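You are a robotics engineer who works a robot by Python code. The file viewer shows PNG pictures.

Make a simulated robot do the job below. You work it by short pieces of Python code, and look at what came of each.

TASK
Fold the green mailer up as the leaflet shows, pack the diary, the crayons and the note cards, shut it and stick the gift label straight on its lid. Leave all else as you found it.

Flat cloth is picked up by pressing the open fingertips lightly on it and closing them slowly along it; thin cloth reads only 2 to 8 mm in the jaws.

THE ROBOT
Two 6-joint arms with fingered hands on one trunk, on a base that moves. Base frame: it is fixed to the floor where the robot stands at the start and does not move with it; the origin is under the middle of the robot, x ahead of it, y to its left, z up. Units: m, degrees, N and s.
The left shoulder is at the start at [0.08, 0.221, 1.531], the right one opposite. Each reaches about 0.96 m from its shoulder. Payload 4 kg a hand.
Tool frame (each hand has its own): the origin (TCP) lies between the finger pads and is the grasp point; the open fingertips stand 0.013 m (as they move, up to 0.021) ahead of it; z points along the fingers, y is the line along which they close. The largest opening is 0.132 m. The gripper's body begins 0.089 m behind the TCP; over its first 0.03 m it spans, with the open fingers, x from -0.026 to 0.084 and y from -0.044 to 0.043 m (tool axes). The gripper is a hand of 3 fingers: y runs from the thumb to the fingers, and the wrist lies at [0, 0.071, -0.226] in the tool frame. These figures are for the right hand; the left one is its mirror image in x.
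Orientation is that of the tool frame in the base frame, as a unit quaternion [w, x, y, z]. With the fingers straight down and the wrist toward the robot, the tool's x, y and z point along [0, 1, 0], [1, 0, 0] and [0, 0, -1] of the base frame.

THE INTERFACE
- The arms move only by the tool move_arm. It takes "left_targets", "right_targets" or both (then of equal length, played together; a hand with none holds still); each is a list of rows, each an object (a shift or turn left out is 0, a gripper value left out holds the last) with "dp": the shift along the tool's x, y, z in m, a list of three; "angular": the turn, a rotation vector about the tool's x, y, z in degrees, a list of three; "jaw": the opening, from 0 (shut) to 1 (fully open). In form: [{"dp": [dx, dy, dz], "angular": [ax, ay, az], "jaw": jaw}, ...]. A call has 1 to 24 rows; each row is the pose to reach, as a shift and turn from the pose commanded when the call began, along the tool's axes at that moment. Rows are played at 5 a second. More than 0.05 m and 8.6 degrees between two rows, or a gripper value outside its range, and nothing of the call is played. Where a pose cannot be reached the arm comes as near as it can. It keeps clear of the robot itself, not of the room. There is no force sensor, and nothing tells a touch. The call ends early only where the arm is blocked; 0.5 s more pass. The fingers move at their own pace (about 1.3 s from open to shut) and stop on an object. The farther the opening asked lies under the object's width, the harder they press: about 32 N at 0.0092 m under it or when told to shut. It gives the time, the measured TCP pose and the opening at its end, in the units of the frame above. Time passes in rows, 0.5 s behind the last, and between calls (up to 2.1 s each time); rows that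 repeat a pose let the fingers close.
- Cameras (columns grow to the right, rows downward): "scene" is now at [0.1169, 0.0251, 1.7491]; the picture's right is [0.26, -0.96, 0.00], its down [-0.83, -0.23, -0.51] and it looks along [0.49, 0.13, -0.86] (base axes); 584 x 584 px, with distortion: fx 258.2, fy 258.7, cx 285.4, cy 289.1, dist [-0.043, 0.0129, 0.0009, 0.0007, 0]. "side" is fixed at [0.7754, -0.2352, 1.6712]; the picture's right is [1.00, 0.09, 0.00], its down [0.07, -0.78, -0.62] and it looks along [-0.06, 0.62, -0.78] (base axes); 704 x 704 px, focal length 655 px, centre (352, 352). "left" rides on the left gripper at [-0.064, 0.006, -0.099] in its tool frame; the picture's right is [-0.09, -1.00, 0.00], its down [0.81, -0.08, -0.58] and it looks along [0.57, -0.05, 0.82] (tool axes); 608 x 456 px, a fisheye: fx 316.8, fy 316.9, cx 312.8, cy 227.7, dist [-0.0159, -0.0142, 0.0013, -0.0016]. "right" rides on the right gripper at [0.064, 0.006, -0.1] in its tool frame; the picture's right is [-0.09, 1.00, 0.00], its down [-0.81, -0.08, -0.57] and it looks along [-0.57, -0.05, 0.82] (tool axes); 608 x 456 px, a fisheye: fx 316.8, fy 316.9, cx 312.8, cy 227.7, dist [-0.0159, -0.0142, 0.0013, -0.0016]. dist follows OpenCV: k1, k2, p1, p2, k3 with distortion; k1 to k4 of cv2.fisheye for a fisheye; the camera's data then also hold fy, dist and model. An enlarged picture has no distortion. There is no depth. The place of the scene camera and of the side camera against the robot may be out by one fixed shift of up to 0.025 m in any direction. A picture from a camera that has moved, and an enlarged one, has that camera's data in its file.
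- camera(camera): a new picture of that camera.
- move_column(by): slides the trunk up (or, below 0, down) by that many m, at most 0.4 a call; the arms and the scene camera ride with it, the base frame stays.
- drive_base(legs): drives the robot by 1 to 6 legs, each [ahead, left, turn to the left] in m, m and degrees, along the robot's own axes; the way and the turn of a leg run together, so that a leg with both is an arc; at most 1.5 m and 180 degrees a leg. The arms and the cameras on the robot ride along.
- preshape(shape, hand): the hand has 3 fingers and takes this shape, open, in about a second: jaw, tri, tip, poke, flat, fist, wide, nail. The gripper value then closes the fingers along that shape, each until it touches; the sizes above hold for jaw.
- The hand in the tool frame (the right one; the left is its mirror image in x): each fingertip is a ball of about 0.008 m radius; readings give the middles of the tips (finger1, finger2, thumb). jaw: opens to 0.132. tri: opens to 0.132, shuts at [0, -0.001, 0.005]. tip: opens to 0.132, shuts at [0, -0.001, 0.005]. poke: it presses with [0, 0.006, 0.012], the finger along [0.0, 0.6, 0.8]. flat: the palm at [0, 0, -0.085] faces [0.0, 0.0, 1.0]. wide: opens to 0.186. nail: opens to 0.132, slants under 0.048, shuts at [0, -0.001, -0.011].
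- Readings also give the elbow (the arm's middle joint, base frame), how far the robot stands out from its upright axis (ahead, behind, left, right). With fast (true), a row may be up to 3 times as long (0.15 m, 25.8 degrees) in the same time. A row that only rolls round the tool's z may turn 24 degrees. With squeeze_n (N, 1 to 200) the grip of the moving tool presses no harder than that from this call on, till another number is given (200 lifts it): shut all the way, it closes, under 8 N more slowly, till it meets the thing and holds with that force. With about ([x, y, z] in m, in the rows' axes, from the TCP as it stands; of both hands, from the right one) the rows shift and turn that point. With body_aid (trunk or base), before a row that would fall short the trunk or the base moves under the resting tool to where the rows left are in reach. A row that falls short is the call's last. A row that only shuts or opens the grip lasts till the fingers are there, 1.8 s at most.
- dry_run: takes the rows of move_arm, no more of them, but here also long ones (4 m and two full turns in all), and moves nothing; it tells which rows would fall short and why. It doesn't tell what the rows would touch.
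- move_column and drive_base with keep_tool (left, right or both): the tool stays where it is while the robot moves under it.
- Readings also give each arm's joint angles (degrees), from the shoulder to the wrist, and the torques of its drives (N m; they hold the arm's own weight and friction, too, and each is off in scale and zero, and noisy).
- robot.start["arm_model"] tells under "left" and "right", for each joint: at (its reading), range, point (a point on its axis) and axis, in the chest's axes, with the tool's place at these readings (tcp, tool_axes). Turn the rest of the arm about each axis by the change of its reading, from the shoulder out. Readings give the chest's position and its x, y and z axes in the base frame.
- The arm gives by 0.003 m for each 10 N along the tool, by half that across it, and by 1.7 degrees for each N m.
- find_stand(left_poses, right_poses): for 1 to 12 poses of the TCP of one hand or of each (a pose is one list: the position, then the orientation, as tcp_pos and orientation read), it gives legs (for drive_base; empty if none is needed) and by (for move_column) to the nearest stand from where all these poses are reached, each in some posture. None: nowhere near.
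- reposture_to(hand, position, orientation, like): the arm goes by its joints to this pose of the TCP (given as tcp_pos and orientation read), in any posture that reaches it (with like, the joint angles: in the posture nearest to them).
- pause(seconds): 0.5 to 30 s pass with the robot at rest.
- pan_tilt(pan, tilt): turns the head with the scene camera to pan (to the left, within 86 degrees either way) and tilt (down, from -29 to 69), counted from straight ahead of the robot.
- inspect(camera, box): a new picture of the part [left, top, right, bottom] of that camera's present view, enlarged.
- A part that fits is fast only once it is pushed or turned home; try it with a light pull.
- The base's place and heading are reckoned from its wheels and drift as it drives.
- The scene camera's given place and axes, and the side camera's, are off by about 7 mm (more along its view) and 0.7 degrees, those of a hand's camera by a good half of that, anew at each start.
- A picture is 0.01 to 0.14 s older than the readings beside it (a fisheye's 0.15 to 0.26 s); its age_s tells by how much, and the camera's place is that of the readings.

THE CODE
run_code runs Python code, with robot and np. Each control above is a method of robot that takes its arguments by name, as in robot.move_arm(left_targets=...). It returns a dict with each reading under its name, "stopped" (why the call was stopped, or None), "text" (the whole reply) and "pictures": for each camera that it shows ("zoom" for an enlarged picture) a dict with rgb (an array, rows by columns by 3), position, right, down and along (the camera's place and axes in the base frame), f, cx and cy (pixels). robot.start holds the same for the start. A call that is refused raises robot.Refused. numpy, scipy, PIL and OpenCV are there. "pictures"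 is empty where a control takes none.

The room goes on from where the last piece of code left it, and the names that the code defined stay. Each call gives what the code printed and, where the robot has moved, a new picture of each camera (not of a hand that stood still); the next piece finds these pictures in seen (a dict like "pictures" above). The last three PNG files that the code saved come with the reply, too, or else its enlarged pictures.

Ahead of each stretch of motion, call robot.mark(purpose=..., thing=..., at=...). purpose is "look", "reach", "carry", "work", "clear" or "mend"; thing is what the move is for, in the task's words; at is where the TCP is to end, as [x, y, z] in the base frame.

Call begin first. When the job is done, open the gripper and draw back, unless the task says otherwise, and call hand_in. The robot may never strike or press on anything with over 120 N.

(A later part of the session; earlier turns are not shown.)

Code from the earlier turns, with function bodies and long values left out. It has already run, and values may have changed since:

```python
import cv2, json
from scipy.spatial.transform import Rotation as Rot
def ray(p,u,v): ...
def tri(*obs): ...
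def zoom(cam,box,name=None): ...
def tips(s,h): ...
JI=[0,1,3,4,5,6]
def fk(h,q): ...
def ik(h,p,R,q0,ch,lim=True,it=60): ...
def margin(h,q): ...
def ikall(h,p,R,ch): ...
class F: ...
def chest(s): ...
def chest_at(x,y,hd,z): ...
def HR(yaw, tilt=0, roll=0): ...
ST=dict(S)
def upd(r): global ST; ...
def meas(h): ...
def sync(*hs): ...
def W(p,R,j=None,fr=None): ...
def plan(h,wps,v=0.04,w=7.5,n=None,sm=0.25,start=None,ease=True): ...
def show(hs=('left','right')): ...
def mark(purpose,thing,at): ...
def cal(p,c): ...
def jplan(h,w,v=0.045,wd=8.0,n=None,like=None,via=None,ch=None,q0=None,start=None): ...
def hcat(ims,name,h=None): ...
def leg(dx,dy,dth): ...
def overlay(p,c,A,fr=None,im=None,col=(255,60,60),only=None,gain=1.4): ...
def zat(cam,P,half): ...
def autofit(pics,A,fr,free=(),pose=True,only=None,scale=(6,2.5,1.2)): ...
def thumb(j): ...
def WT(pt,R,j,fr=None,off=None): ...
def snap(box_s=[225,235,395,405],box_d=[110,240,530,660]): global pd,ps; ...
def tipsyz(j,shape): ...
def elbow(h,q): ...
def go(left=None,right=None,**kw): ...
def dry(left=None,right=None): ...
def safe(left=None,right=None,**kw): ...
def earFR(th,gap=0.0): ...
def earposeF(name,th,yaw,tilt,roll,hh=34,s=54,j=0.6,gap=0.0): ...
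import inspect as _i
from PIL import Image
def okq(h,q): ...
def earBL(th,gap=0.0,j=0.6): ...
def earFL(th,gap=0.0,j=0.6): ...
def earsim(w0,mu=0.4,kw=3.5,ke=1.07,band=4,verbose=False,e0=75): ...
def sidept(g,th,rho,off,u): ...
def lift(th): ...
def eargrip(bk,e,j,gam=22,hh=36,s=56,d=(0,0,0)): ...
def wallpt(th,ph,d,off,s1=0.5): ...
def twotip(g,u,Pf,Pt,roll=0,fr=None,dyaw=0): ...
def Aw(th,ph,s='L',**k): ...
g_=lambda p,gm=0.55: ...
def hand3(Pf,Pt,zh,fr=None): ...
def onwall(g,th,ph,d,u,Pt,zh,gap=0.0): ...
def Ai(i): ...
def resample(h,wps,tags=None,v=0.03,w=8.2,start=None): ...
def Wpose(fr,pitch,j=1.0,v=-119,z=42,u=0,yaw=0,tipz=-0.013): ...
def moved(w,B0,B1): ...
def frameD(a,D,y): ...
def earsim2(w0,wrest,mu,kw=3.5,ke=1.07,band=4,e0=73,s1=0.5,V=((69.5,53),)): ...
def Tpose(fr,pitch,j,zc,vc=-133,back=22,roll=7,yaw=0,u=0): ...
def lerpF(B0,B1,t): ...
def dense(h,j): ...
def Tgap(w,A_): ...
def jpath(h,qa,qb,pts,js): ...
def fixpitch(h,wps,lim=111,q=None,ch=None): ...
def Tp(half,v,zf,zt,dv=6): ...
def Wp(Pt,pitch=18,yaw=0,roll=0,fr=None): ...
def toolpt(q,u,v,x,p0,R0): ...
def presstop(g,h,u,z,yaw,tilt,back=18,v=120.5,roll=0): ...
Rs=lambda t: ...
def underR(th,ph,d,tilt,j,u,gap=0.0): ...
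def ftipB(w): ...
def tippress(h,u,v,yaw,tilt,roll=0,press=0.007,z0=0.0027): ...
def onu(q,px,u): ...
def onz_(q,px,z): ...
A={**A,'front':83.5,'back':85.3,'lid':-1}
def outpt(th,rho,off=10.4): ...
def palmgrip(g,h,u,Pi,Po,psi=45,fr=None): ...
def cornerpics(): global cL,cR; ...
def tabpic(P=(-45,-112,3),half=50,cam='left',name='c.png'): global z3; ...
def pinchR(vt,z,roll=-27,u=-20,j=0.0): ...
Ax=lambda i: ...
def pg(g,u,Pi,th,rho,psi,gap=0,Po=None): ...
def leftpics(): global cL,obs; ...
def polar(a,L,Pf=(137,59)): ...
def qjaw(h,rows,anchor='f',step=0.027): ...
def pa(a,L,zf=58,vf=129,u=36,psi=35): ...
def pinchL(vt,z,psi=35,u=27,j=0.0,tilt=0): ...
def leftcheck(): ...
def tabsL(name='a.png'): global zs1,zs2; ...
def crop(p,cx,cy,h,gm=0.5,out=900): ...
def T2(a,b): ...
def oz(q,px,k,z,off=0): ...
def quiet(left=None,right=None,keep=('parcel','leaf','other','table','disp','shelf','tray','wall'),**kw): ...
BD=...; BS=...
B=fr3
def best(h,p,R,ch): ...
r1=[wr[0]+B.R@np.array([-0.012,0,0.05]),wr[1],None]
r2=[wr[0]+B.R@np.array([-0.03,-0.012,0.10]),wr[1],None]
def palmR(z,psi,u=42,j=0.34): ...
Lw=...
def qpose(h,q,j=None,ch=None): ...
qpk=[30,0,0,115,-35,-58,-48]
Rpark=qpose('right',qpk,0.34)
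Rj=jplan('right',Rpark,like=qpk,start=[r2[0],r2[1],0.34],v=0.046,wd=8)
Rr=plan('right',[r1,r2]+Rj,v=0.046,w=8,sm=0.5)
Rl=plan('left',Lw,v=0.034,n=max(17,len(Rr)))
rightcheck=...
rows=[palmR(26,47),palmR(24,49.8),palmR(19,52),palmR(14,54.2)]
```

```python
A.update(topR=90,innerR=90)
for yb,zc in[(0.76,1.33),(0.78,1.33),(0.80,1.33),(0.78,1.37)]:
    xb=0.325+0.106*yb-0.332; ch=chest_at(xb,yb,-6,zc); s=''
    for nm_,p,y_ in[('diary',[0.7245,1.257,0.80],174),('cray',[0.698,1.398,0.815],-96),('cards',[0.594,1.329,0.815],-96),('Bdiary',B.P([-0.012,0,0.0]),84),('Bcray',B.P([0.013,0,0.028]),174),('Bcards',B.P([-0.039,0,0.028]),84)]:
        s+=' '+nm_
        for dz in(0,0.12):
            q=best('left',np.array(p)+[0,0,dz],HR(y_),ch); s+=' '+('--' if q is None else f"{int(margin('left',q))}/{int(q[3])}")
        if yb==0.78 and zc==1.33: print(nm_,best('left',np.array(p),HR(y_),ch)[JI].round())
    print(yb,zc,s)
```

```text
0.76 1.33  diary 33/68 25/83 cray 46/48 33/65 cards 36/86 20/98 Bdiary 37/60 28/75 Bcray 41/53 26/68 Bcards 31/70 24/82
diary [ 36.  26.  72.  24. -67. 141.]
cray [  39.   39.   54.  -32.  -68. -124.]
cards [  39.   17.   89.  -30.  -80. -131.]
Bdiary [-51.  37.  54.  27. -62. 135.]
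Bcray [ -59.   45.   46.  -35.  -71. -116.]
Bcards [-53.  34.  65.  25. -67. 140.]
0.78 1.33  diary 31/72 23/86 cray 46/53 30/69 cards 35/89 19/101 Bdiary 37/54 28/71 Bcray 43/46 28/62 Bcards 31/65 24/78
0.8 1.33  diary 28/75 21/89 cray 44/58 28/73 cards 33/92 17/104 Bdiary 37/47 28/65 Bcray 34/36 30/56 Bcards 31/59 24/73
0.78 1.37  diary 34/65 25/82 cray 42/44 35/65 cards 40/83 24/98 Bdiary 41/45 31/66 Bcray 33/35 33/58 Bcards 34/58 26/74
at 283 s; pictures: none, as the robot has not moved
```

```python
XB,YB,ZC=0.076,0.78,1.35
chP=chest_at(XB,YB,-6,ZC)
hov=[np.array([0.715,1.257,0.955]),HR(174)]
qh=best('left',hov[0],hov[1],chP); print(qh.round())
Lh=qpose('left',qh,1.0); print(Lh[0])
l1=palmR(32,50); l2=pinchL(-120,70,47,34,0.34); l3=pinchL(-112,112,44,20,0.34)
Lj=jplan('left',Lh,like=qh,start=l3,via=[-0.06,0,0.03],v=0.048,wd=8.3)
Rl=plan('left',[l1,l2,l3]+Lj,v=0.048,w=8.3,sm=0.5)
qpk=[50,0,0,115,-35,-58,-48]; Rr=jplan('right',qpose('right',qpk,0.34),like=qpk,v=0.02)
print(len(Rl),len(Rr))
ok=quiet(Rl,Rr,A_=A,keep=('parcel','leaf','other','table','disp','shelf','lid','wing','tuck','back','front'),thr=0.015); print(ok)
for w in Rl[::3]: print(w[0].round(3),end=' ')
```

```text
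[ 36.  30.   0.  90.  22. -86. 149.]
[0.56966785 0.82785863 1.08981253]
16 12
left 16 rows; min margin 23 err 0.0 min elbow 68.0 max step 21.0 end [ 36.  30.  90.  22. -86. 149.]
right 12 rows; min margin 32 err 0.0 min elbow 114.0 max step 2.0 end [ 50.  -0. 115. -35. -58. -48.]
  near {'l:palm/front': (-2, 0), 'l:fing/table': (14, 0), 'l:ftip/table': (7, 0), 'l:ttip/lid': (10, 8), 'l:thumb/lid': (14, 8), 'l:ttip/wingL': (9, 9)}
True
[0.536 0.29  0.829] [0.528 0.336 0.933] [0.555 0.465 0.986] [0.57  0.601 1.029] [0.576 0.738 1.065] [0.57  0.828 1.09 ]
at 283 s; pictures: scene, side
```

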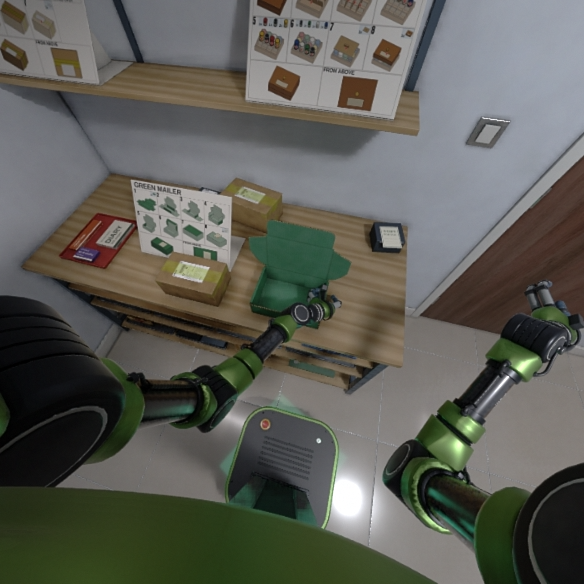

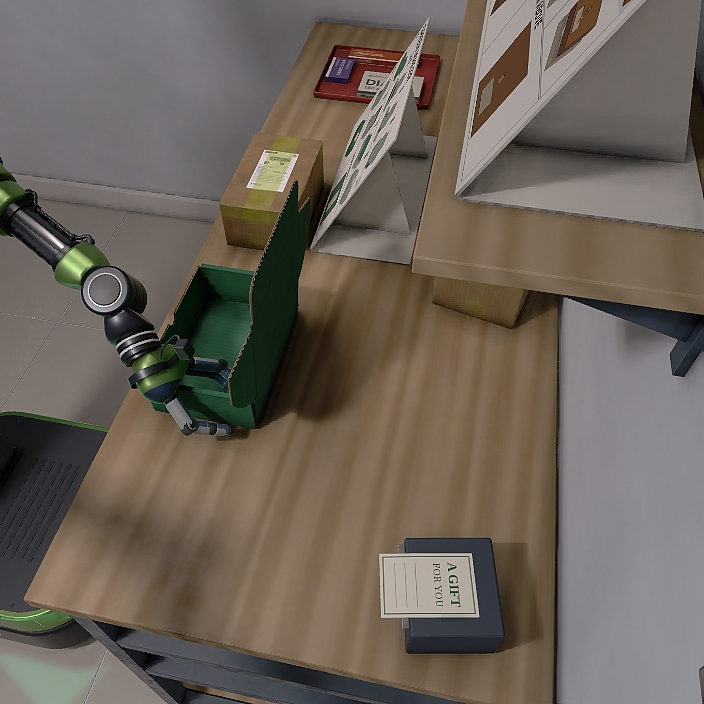

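```python
l1=palmR(42,54); l2=pinchL(-120,78,50,32,0.34); l3=pinchL(-112,114,46,12,0.34)
Lj=jplan('left',Lh,like=qh,start=l3,via=[-0.085,0,0.03],v=0.048,wd=8.3)
Rl=plan('left',[l1,l2,l3]+Lj,v=0.046,w=8.2,sm=0.5)
if quiet(Rl,Rr,A_=A,keep=('parcel','leaf','other','disp','shelf','lid','wing','tuck','back','front'),thr=0.015):
    mark('clear','green mailer',Rl[-1][0])
    r=go(Rl,Rr)
    obs=snap(BS,BD)
    fr3,A3=autofit(obs,A,B,free=('front','back','lid'),pose=True,only=('base','front','back','lid','wing','tuck','side','inner'),scale=(4,2,1.2))
    hcat([g_(zat('scene',B.P([0,0,0.06]),55),0.6),g_(zat('side',B.P([0,0,0.06]),120),0.55)],'a.png',h=900)
```

```text
left 16 rows; min margin 23 err 0.0 min elbow 69.0 max step 23.0 end [ 36.  30.  90.  22. -86. 149.]
right 12 rows; min margin 32 err 0.0 min elbow 114.0 max step 2.0 end [ 50.  -0. 115. -35. -58. -48.]
  near {'l:palm/front': (-4, 0)}
left B [ 15.5 417.7 287.5] err(mm,B) [ 0.2  0.9 -1.1] ang 0.27 open 0.132 q [ 37.  30.  91.  23. -87. 149.] tq [ 1.1 16.9  8.2  0.4  0.4  0.1]
   tips B [[-59.2, 429.2, 282.7], [-58.1, 405.3, 282.4], [90.2, 418.6, 283.9]]
right B [-130.2 -810.8  340.2] err(mm,B) [1.2 1.7 2.9] ang 0.29 open 0.0451 q [ 50.  -1. 116. -35. -58. -48.] tq [-0.6  9.4  9.4 -0.5  0.8  0.1]
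   tips B [[-105.9, -790.2, 338.4], [-107.8, -800.2, 359.5], [-147.8, -833.0, 328.4]]
fit [0.5163 0.4139 0.8012] -7.26 {'front': np.float64(82.4), 'back': np.float64(90.4), 'lid': np.float64(-4.5)} inl 0.53
at 288 s; pictures: scene, right, left, side, a.png
```

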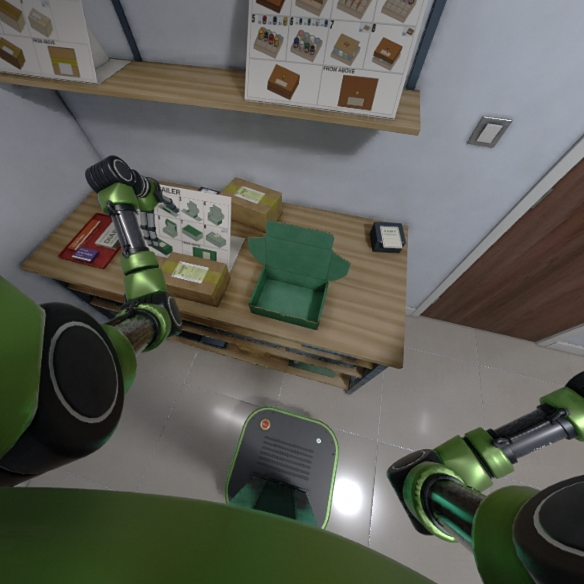

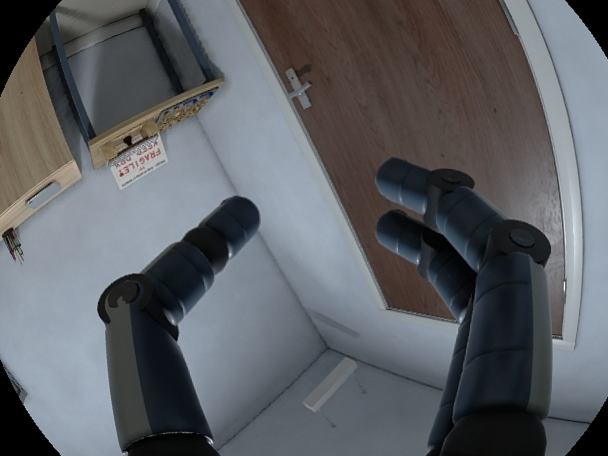

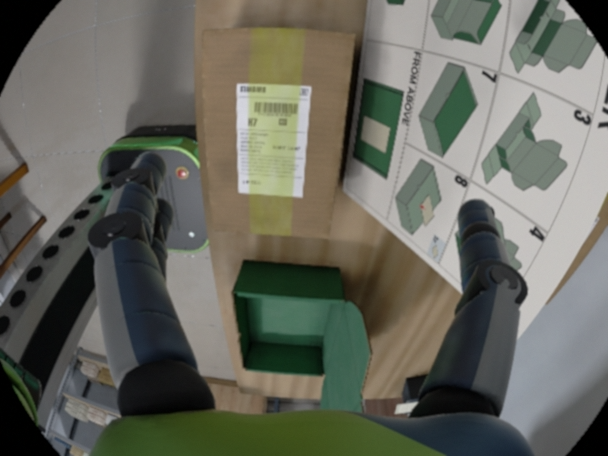

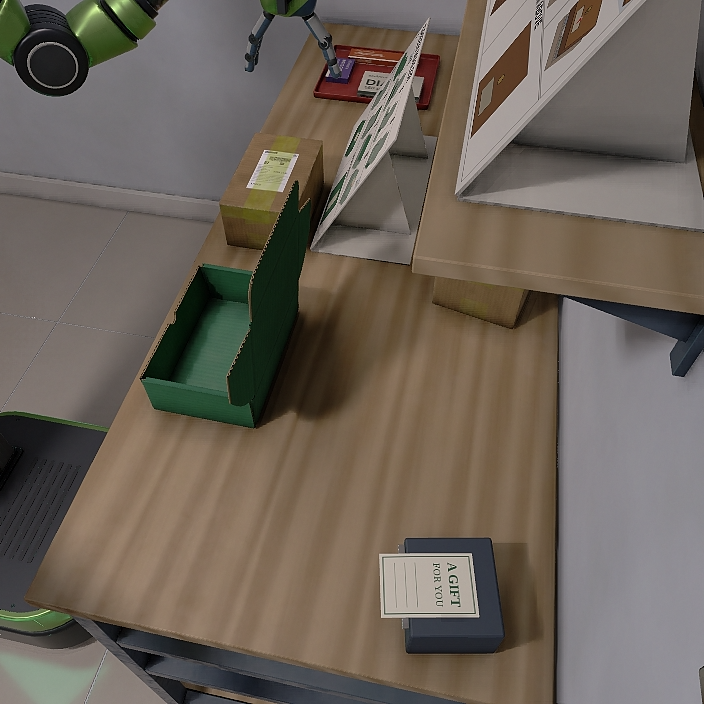

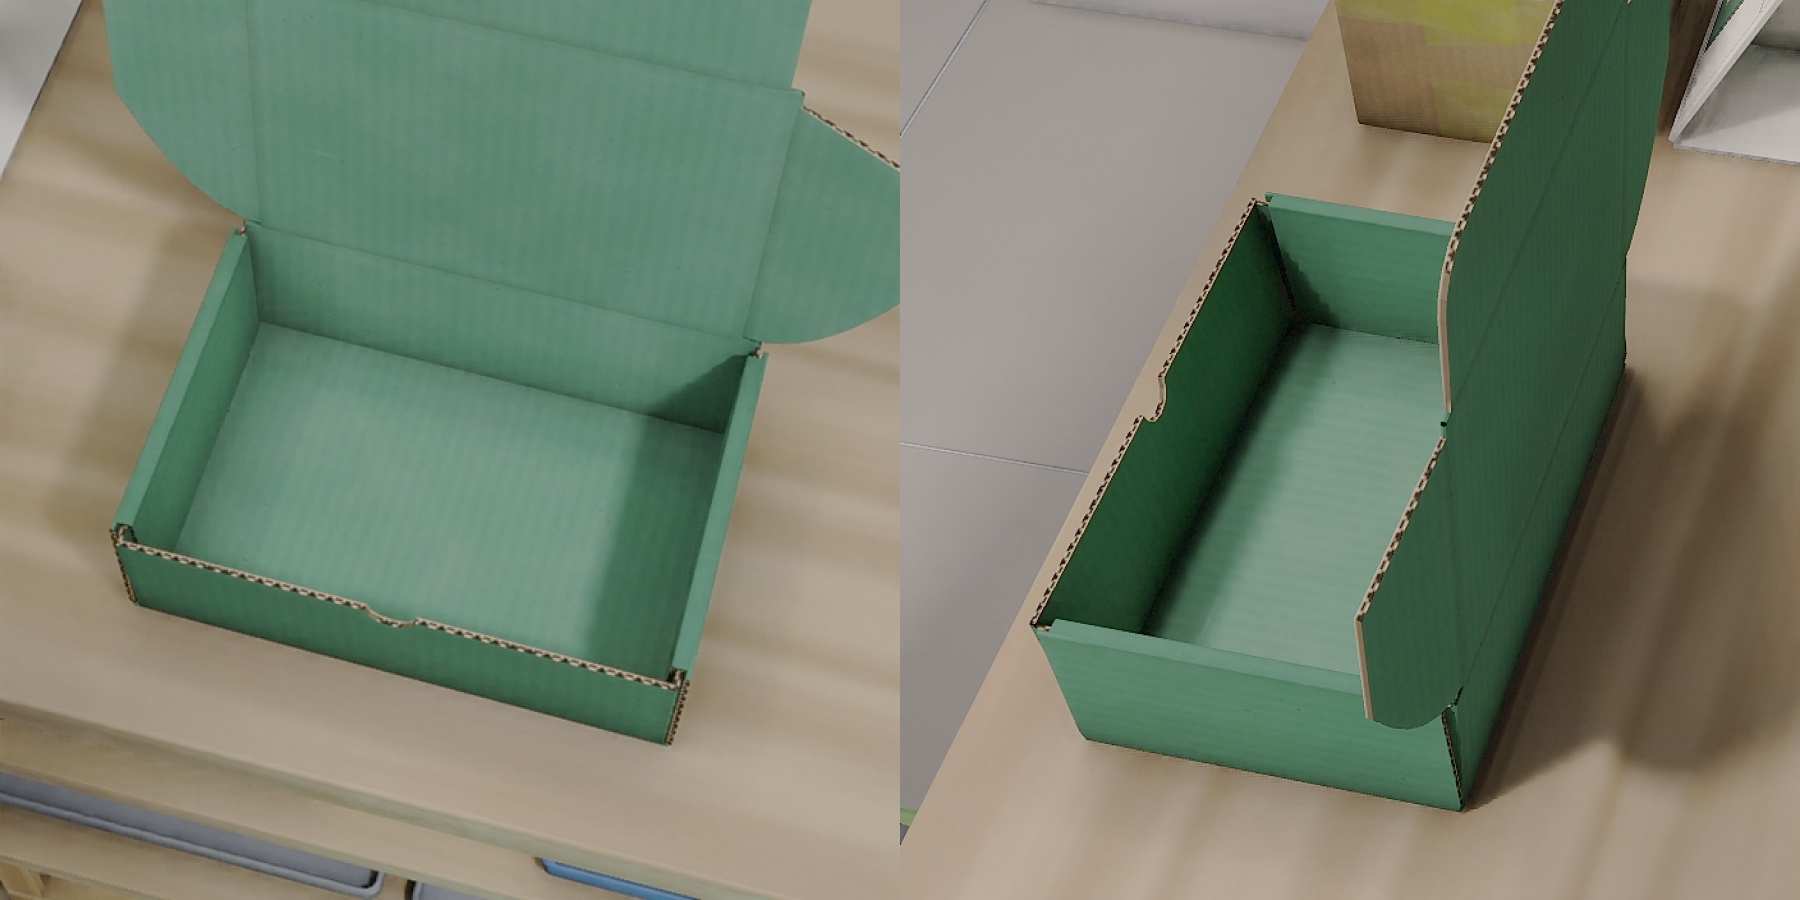

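```python
lz=zoom('left',[340,0,608,268]); hcat([np.rot90(g_(lz,0.8)).copy()],'b.png',h=900)
B=F(0.5115,0.4142,-7.1)
x0,y0,h0=ST['robot x, y, heading']; d=Rot.from_euler('z',-h0,degrees=True).apply([XB-x0,YB-y0,0])
L_=leg(d[0],d[1],-6-h0); print(L_)
mark('reach','diary',hov[0])
r=upd(robot.drive_base(legs=[L_])); print(r['stopped'],r['robot x, y, heading'])
r=upd(robot.move_column(by=round(ZC-ST['chest position'][2],3))); print(r['stopped'],r['chest position'])
sync(); show()
```

```text
[0.09388223942638356, 0.44301859687741607, -0.09999999999999964]
None [0.0779, 0.7715, -6.1]
None [0.0794, 0.7707, 1.3516]
left B [ 93.2 851.4 155.8] err(mm,B) [0. 0. 0.] ang 0.0 open 0.132 q [ 37.  30.  91.  23. -87. 149.] tq [ 1.8 16.6  8.8  0.4  0.3  0.1]
   tips B [[18.4, 862.1, 151.1], [19.8, 838.2, 150.8], [167.8, 853.3, 152.1]]
right B [ -34.5 -378.   210.1] err(mm,B) [0. 0. 0.] ang 0.0 open 0.0451 q [ 50.  -1. 116. -34. -58. -48.] tq [-0.4  8.9  8.8 -0.7  0.9  0.2]
   tips B [[-10.5, -357.0, 208.3], [-12.3, -367.0, 229.4], [-51.8, -400.4, 198.4]]
at 294 s; pictures: scene, right, left, side, b.png
```

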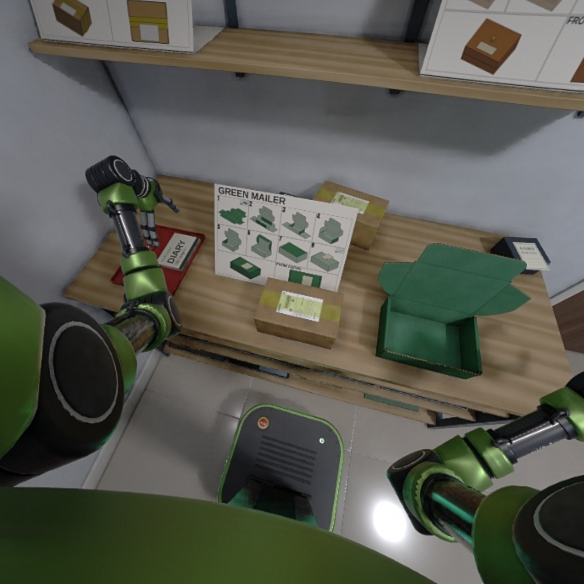

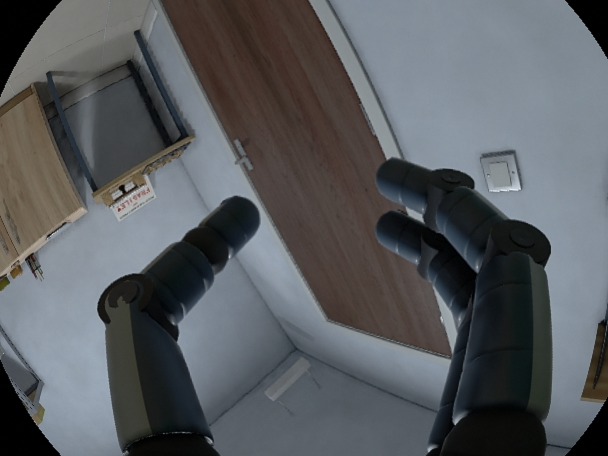

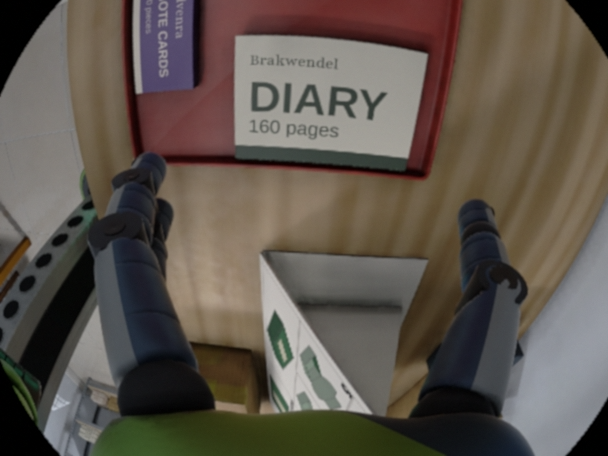

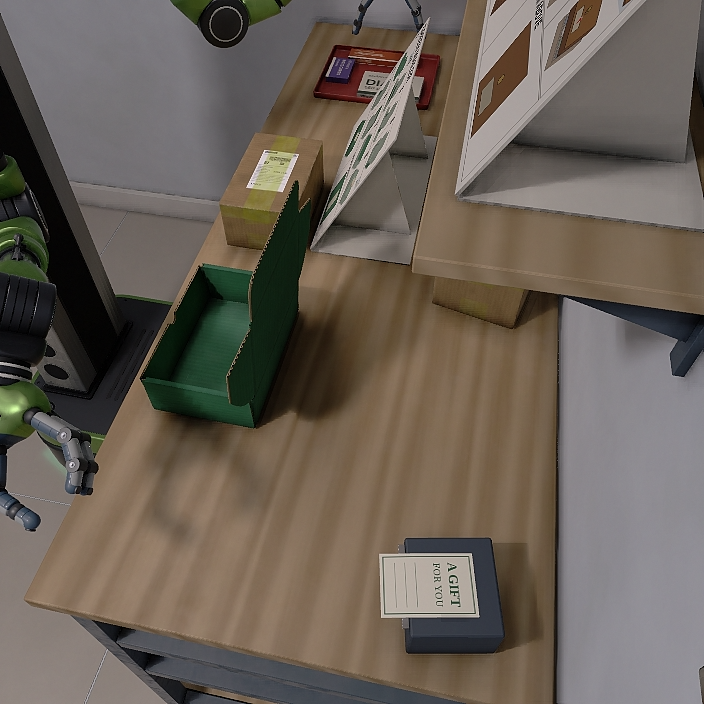

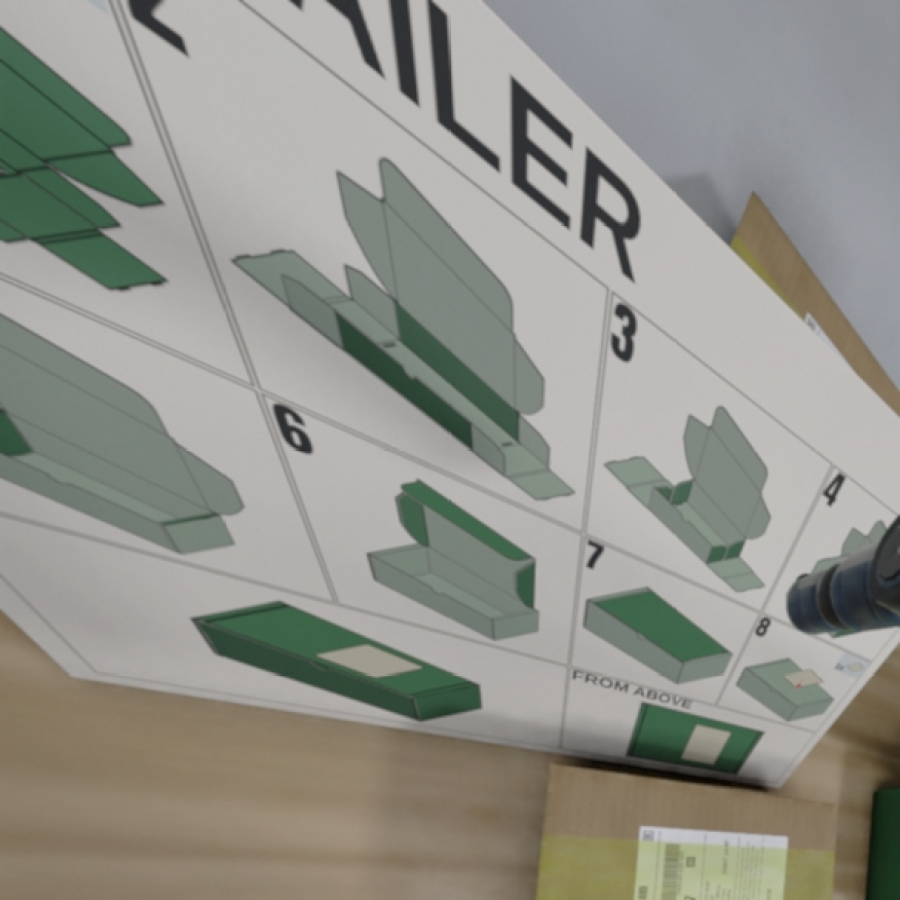

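```python
lz=zoom('scene',[275,240,345,310]); 
t_sc=zoom('scene',[110,205,220,315]); t_l=zoom('left',[215,0,475,260]); t_l2=zoom('left',[105,0,245,140])
hcat([g_(lz,0.9)],'b.png',h=900)
hcat([g_(t_sc,0.8),g_(t_l,0.8)],'a.png',h=950)
hcat([g_(t_l2,0.8)],'c.png',h=608)
print(t_sc['rgb'].shape,t_l['rgb'].shape)
```

```text
(584, 584, 3) (608, 608, 3)
at 294 s; pictures: b.png, a.png, c.png
```

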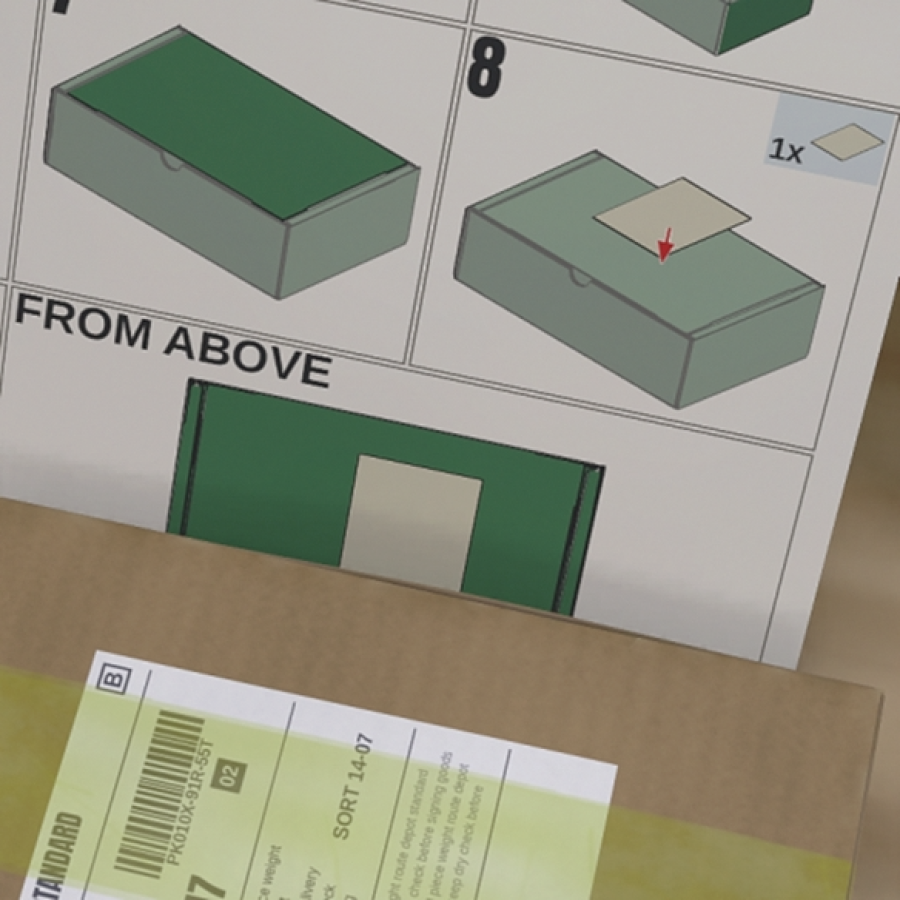

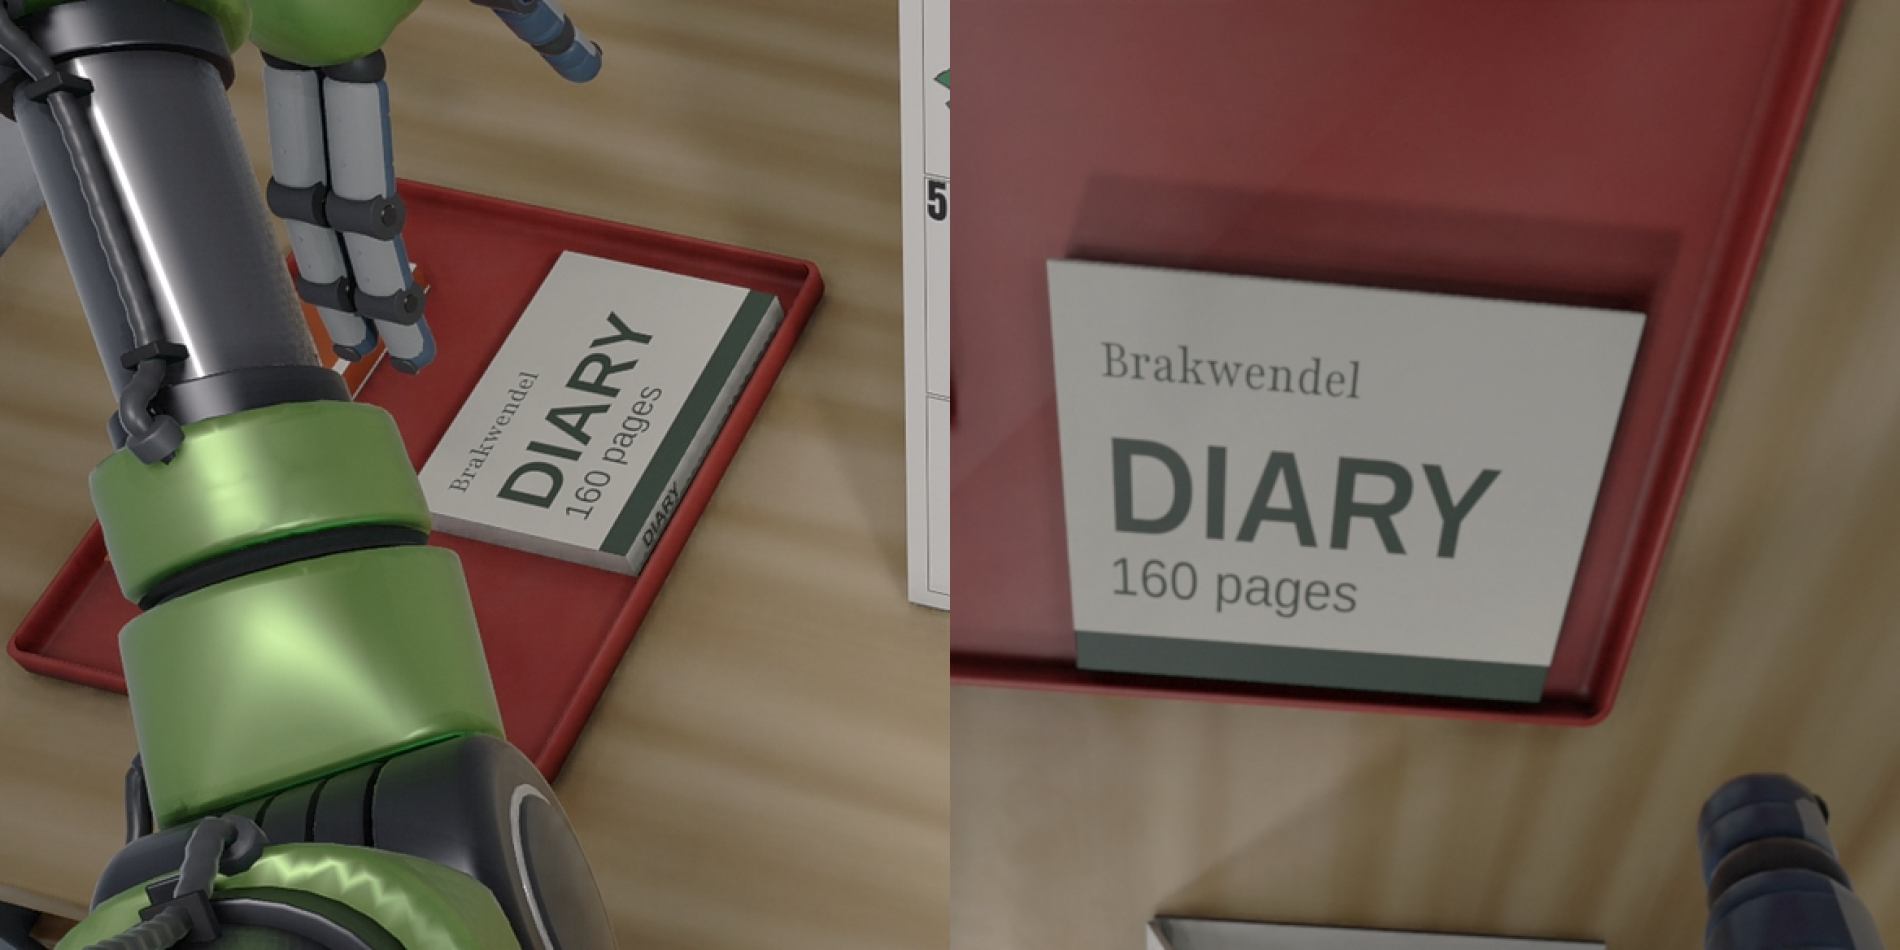

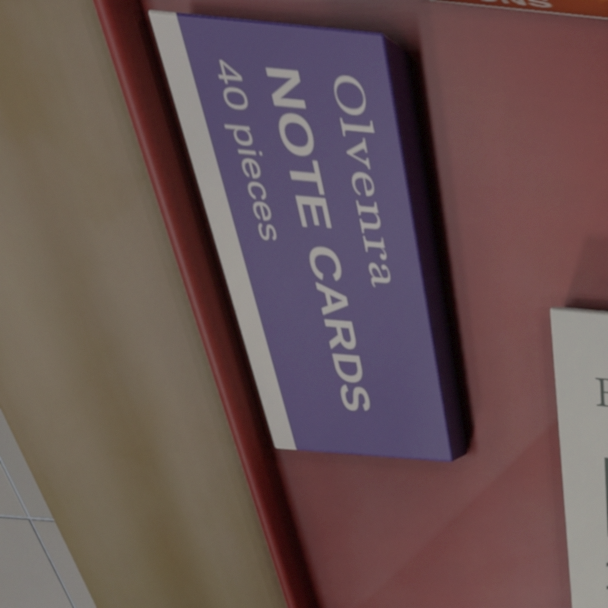

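```python
leaf_sc=lz
qs=cal(t_sc,'scene'); ql=cal(t_l,'left'); ks=584/950; kl=608/950
def T2(a,b): return tri((qs,a[0]*ks,a[1]*ks),(ql,(b[0]-950)*kl,b[1]*kl))
P={}
for k_,(a,b) in {'dBL':((566,251),(1646,314)),'dBR':((776,297),(1540,703)),'dFR':((625,556),(1078,668)),'trayBR':((816,264),(1603,716))}.items():
    X,e=T2(a,b); P[k_]=X; print(k_,X.round(4),e)
def oz(q,px,k,z,off=0): o,d=ray(q,(px[0]-off)*k,px[1]*k); return (o+d*(z-o[2])/d[2]).round(4)
for z in(0.815,0.820,0.825):
    D4=np.array([oz(ql,px,kl,z,950) for px in[(1047,260),(1646,314),(1540,703),(1078,668)]]); print(z,D4.mean(0).round(4),np.linalg.norm(D4-np.roll(D4,-1,0),axis=1).round(4),np.degrees(np.arctan2(*(D4[1]-D4[0]+D4[2]-D4[3])[1::-1])).round(1))
print('diary FR bottom vs top',oz(qs,(636,575),ks,0.805),oz(qs,(625,556),ks,0.820))
q2=cal(t_l2,'left'); C4=np.array([oz(q2,px,1,0.82) for px in[(148,11),(384,33),(453,460),(276,448)]]); print('cards',C4,C4.mean(0).round(4),np.linalg.norm(C4-np.roll(C4,-1,0),axis=1).round(4))
print('rim back inner',oz(ql,(1682,380),kl,0.818,950),oz(ql,(1655,470),kl,0.818,950),'rim centre',oz(ql,(1695,440),kl,0.818,950))
```

```text
dBL [0.7974 1.3021 0.8215] [0.0, 0.0]
dBR [0.7862 1.1988 0.8219] [0.0006, 0.0006]
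dFR [0.6409 1.2144 0.822 ] [0.0008, 0.0008]
trayBR [0.8106 1.1904 0.8166] [0.0008, 0.0008]
0.815 [0.7196 1.2562 0.815 ] [0.1506 0.1071 0.1503 0.1063] -5.9
0.82 [0.7193 1.2574 0.82  ] [0.1476 0.105  0.1473 0.1042] -5.8
0.825 [0.7192 1.2584 0.825 ] [0.1446 0.1029 0.1443 0.1021] -5.8
diary FR bottom vs top [0.6421 1.217  0.805 ] [0.6415 1.2161 0.82  ]
cards [[0.5658 1.3768 0.82  ]
 [0.6212 1.3717 0.82  ]
 [0.6125 1.2784 0.82  ]
 [0.5573 1.2832 0.82  ]] [0.5892 1.3275 0.82  ] [0.0556 0.0937 0.0554 0.094 ]
rim back inner [0.8113 1.2872 0.818 ] [0.8092 1.2657 0.818 ] rim centre [0.8183 1.2729 0.818 ]
at 294 s; pictures: none, as the robot has not moved
```

```python
Dy=F(0.7193,1.2576,-5.8)
ch=chest(ST)
for y_ in(90,-90):
  for b,z in[(5,0.03),(-20,0.016),(0,0.12)]:
    w=W([0,b/1000,z],HR(y_),0.9,Dy); print(y_,b,z,[(q[JI].round().tolist(),int(margin('left',q))) for q in ikall('left',w[0],w[1],ch) if margin('left',q)>-5])
BS=[365,225,545,405]
ps=zoom('scene',BS); A.update(front=86,back=87,lid=-2)
fr3,A3=autofit([(ps,'scene')],A,B,free=(),pose=True,only=('base','front','back','lid','wing','tuck','side','inner'),scale=(8,4,2,1.2))
hcat([overlay(ps,'scene',A,fr=fr3)],'a.png',h=900); print(fr3.o-B.o)
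rz=zoom('left',[290,135,370,215]); hcat([g_(rz,0.6)],'b.png')
```

```text
90 5 0.03 [([39.0, 51.0, 30.0, -148.0, 107.0, -126.0], 8), ([39.0, 51.0, 31.0, 32.0, -107.0, 54.0], 8)]
90 -20 0.016 [([37.0, 46.0, 37.0, -147.0, 107.0, -124.0], 7), ([37.0, 46.0, 37.0, 33.0, -107.0, 56.0], 7)]
90 0 0.12 []
-90 5 0.03 [([28.0, 31.0, 66.0, -35.0, -79.0, -116.0], 36), ([28.0, 31.0, 66.0, 145.0, 79.0, 64.0], 19)]
-90 -20 0.016 [([25.0, 29.0, 67.0, -36.0, -80.0, -114.0], 35), ([25.0, 29.0, 67.0, 144.0, 80.0, 66.0], 20)]
-90 0 0.12 [([27.0, 33.0, 78.0, -35.0, -91.0, -124.0], 24), ([27.0, 33.0, 78.0, 145.0, 91.0, 56.0], 18)]
fit [0.5103 0.416  0.8012] -6.57 {} inl 0.74
[-0.0011896   0.00184973  0.        ]
at 294 s; pictures: a.png, b.png
```

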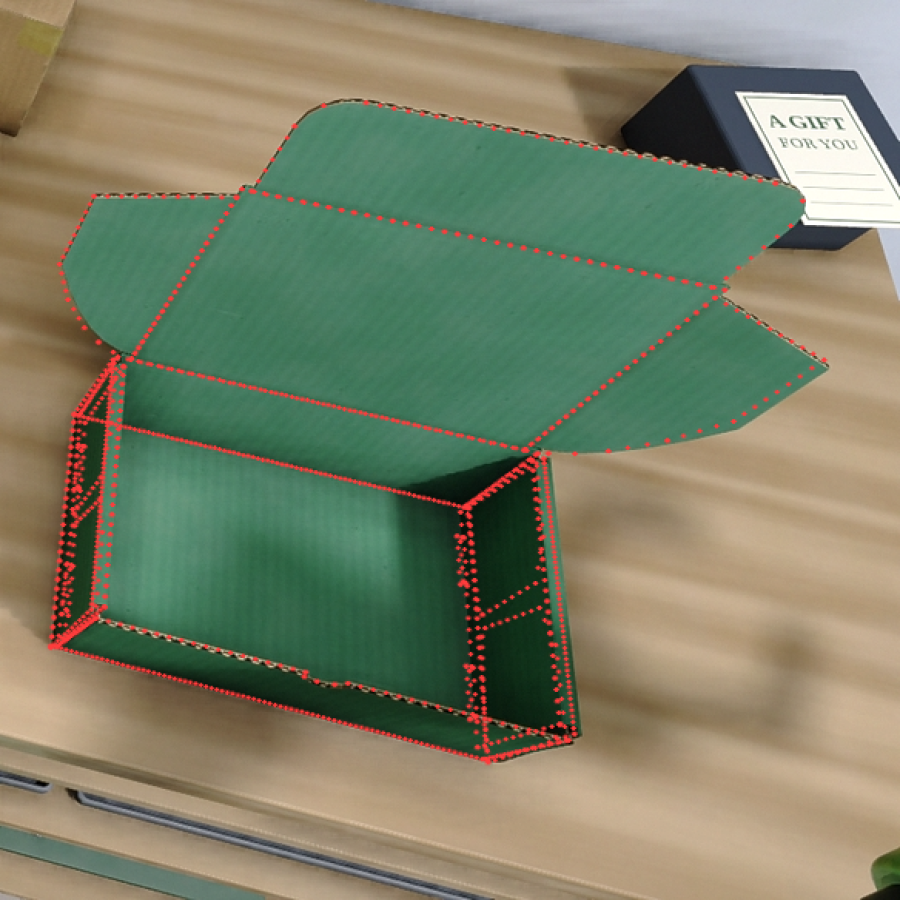

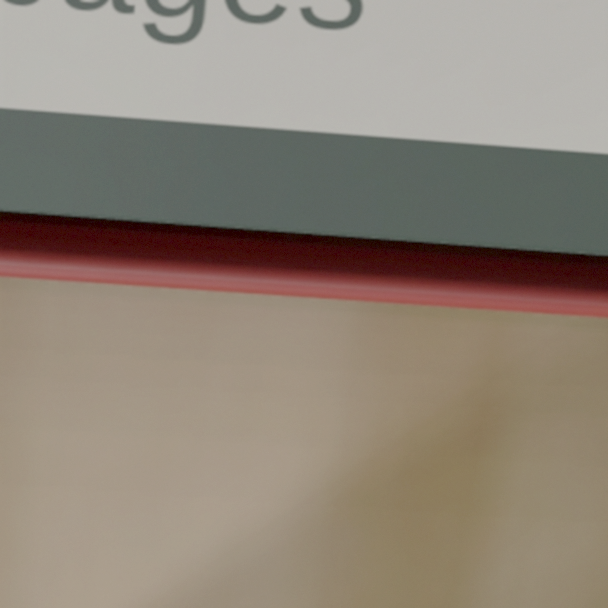

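```python
B=fr3
rs=zat('scene',Dy.P([0,-0.056,0.019]),19); hcat([g_(rs,0.6)],'a.png',h=1168)
def line2(obs_,fr):
    M=[];r=[]
    for q,px in obs_:
        o,d=ray(q,*px); o=fr.inv(o); d=fr.R.T@d; n=np.array([d[2],-d[1]]); M.append(n); r.append(n@o[1:])
    return (np.linalg.solve(M,r)*1000).round(1)
print((Dy.inv(cal(rs,'scene')['position'])*1000).round(),(Dy.inv(cal(rz,'left')['position'])*1000).round())
```

```text
[-477. -531.  753.] [-16.  54. 265.]
at 294 s; pictures: a.png
```

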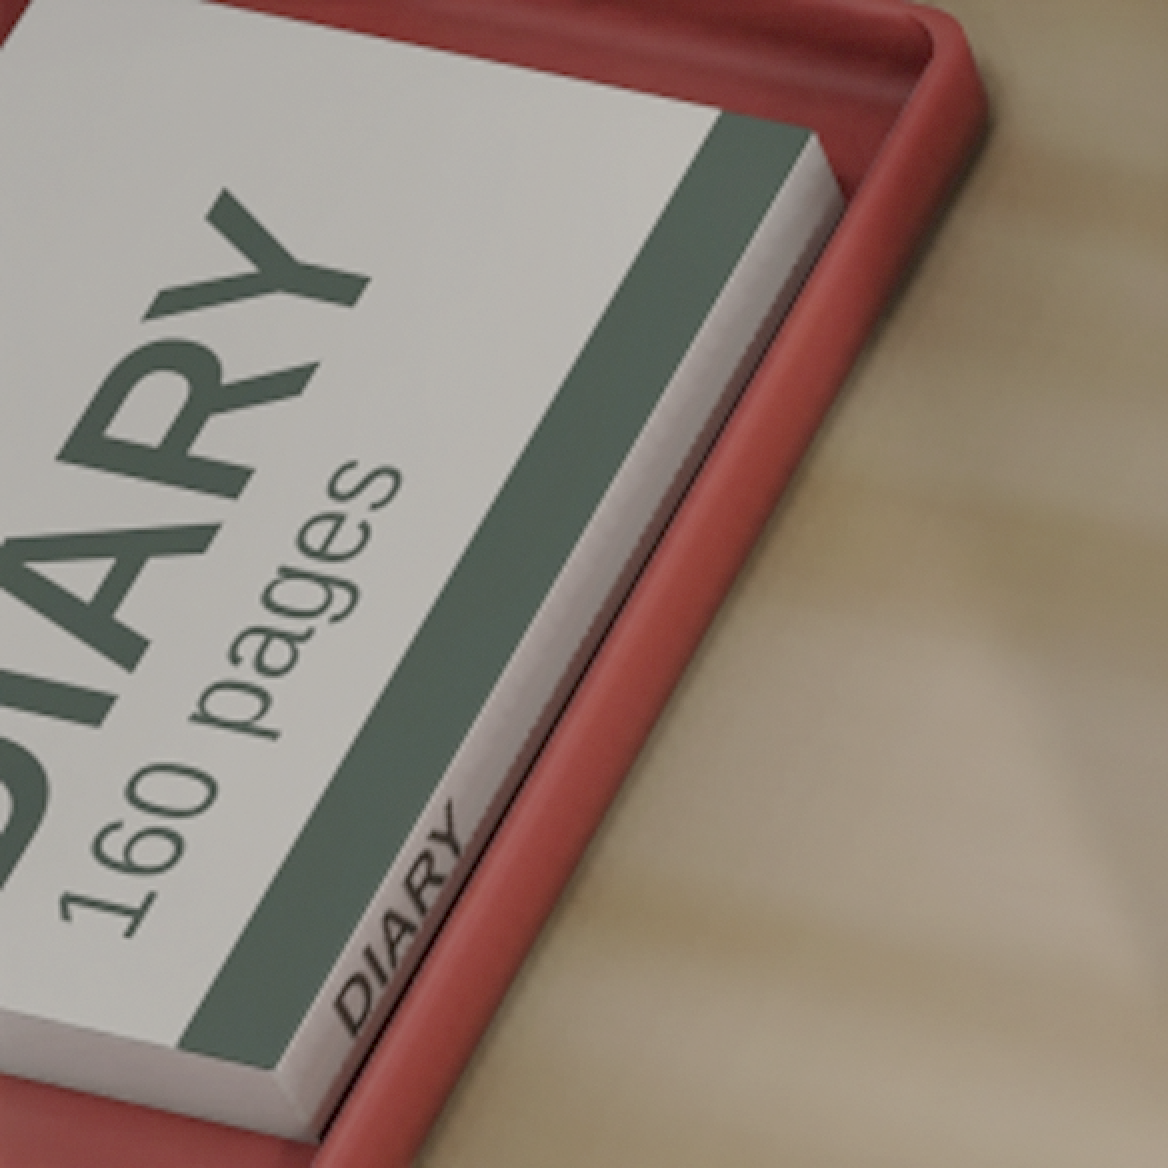

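```python
qa=cal(rs,'scene'); qb=cal(rz,'left')
print('diary edge',line2([(qa,(545/2,600/2)),(qb,(300,234))],Dy))
# rim as a round bead: far tangent seen by the head, far tangent seen by the hand camera
print('rim tangents',line2([(qa,(632/2,600/2)),(qb,(300,297))],Dy))
o,d=ray(qa,317/2,1143/2); o=Dy.inv(o); d=Dy.R.T@d; t=(-0.0523-o[1])/d[1]; print('diary bottom',((o+t*d)*1000).round(1))
o,d=ray(qa,277/2,1070/2); o=Dy.inv(o); d=Dy.R.T@d; t=(-0.0523-o[1])/d[1]; print('diary top',((o+t*d)*1000).round(1))
```

```text
diary edge [-51.4  21.4]
rim tangents [-60.1  19.5]
diary bottom [-75.7 -52.3   8.9]
diary top [-75.2 -52.3  22.9]
at 294 s; pictures: none, as the robot has not moved
```

```python
JD=0.88
def thD(b,z,j=JD,roll=0): return WT(np.array([0,b,z])/1000,HR(90,0,roll),j,Dy)
pre=thD(-64,48)
Ra=plan('left',[pre],v=0.03,w=8.3)
Ra=fixpitch('left',Ra,lim=110)
Rs=[thD(*p) for p in[(-64,33),(-63.5,25.5),(-58,24.8),(-52.5,22.5),(-48.5,19),(-47,17)]]
Rl=qjaw('left',Ra+Rs,anchor='m'); Rl[-7:]=[[w[0],w[1],JD] for w in (Ra+Rs)[-7:]]
print([round(w[2],3) for w in Rl])
Rl=[[w[0],w[1],j] for w,j in zip(Ra+Rs,[1.0,0.96,0.92]+[JD]*30)]
wg=[Rs[-1][0],Rs[-1][1],0.66]
if quiet(Rl,None,A_=A):
    mark('reach','diary',Rl[-1][0])
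    r=go(left=Rl,squeeze_n=16)
    print('tips',(Dy.inv(tips(ST,'left'))*1000).round(1))
    hcat([g_(zat('scene',Dy.P([0,0,0.02]),40),0.7)],'a.png',h=900)
```

```text
[1.0, 1.0, 1.0, 0.962, 0.962, 0.962, 0.929, 0.929, 0.929, 0.896, 0.896, 0.88, 0.88, 0.88, 0.88, 0.88, 0.88, 0.88]
left 18 rows; min margin 5 err 0.0073 min elbow 11.0 max step 11.0 end [  40.   58.   15.   30. -100.   49.]
  near {}
  LIMIT left
at 294 s; pictures: none, as the robot has not moved
```

```python
for roll in(0,-6,-9):
  for da in(0,-0.012):
    w=thD(-47,17,roll=roll); w[0]=w[0]+Dy.R@np.array([da,0,0])
    for dz in(0,0.03,0.06):
        q,e=ik('left',w[0]+[0,0,dz],w[1],[39,51,0,31,32,-107,54],ch,lim=False); print(roll,da,dz,q[JI].round(),round(e,4),end=' | ')
    print()
```

```text
0 0 0 [ 40.  63.   6.  30. -95.  46.] 0.0027 | 0 0 0.03 [  40.   53.   30.   32. -109.   54.] 0.0 | 0 0 0.06 [  40.   51.   39.   33. -115.   58.] 0.0 | 
0 -0.012 0 [  41.   52.   26.   31. -105.   51.] 0.0 | 0 -0.012 0.03 [  41.   49.   38.   32. -112.   55.] 0.0 | 0 -0.012 0.06 [  41.   48.   45.   33. -117.   59.] 0.0 | 
-6 0 0 [  41.   48.   34.   34. -105.   49.] 0.0 | -6 0 0.03 [  41.   46.   43.   35. -111.   53.] 0.0 | -6 0 0.06 [  41.   46.   49.   36. -115.   57.] 0.0 | 
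-6 -0.012 0 [  42.   45.   40.   34. -108.   50.] 0.0 | -6 -0.012 0.03 [  42.   44.   47.   35. -113.   54.] 0.0 | -6 -0.012 0.06 [  42.   44.   53.   37. -117.   57.] 0.0 | 
-9 0 0 [  42.   45.   40.   36. -106.   49.] 0.0 | -9 0 0.03 [  42.   44.   47.   37. -111.   52.] 0.0 | -9 0 0.06 [  42.   44.   53.   38. -115.   56.] 0.0 | 
-9 -0.012 0 [  43.   43.   45.   36. -108.   49.] 0.0 | -9 -0.012 0.03 [  43.   42.   51.   37. -113.   53.] 0.0 | -9 -0.012 0.06 [  43.   42.   56.   38. -117.   56.] 0.0 |
at 294 s; pictures: none, as the robot has not moved
```

```python
show(['left','right'])
pl=robot.camera(camera='left')['pictures']['left']; psn=robot.camera(camera='scene')['pictures']['scene']
pt=zat('scene',np.array([0.70,1.32,0.81]),75)
Image.fromarray(pt['rgb']).save('t1.png'); Image.fromarray(cv2.resize(pl['rgb'],None,fx=2,fy=2,interpolation=cv2.INTER_CUBIC)).save('t2.png'); Image.fromarray(cv2.resize(psn['rgb'],None,fx=1.6,fy=1.6,interpolation=cv2.INTER_CUBIC)).save('t3.png')
print(JD, thumb(0.88), tipsyz(0.88), tipsyz(0.66), tipsyz(0.75))
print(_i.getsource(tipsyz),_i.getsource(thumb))
```

```text
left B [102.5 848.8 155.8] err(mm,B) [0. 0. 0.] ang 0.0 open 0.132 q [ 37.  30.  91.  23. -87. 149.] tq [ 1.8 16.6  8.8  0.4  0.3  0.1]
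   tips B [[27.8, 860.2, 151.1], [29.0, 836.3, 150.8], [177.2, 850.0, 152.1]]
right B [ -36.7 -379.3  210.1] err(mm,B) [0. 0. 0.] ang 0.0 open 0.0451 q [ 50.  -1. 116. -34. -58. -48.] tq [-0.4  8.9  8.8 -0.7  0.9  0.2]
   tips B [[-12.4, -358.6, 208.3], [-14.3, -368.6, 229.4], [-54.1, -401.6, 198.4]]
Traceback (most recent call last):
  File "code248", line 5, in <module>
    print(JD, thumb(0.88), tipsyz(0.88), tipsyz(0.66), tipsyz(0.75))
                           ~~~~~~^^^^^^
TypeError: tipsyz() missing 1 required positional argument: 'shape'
at 294 s; pictures: t1.png, t2.png, t3.png
```

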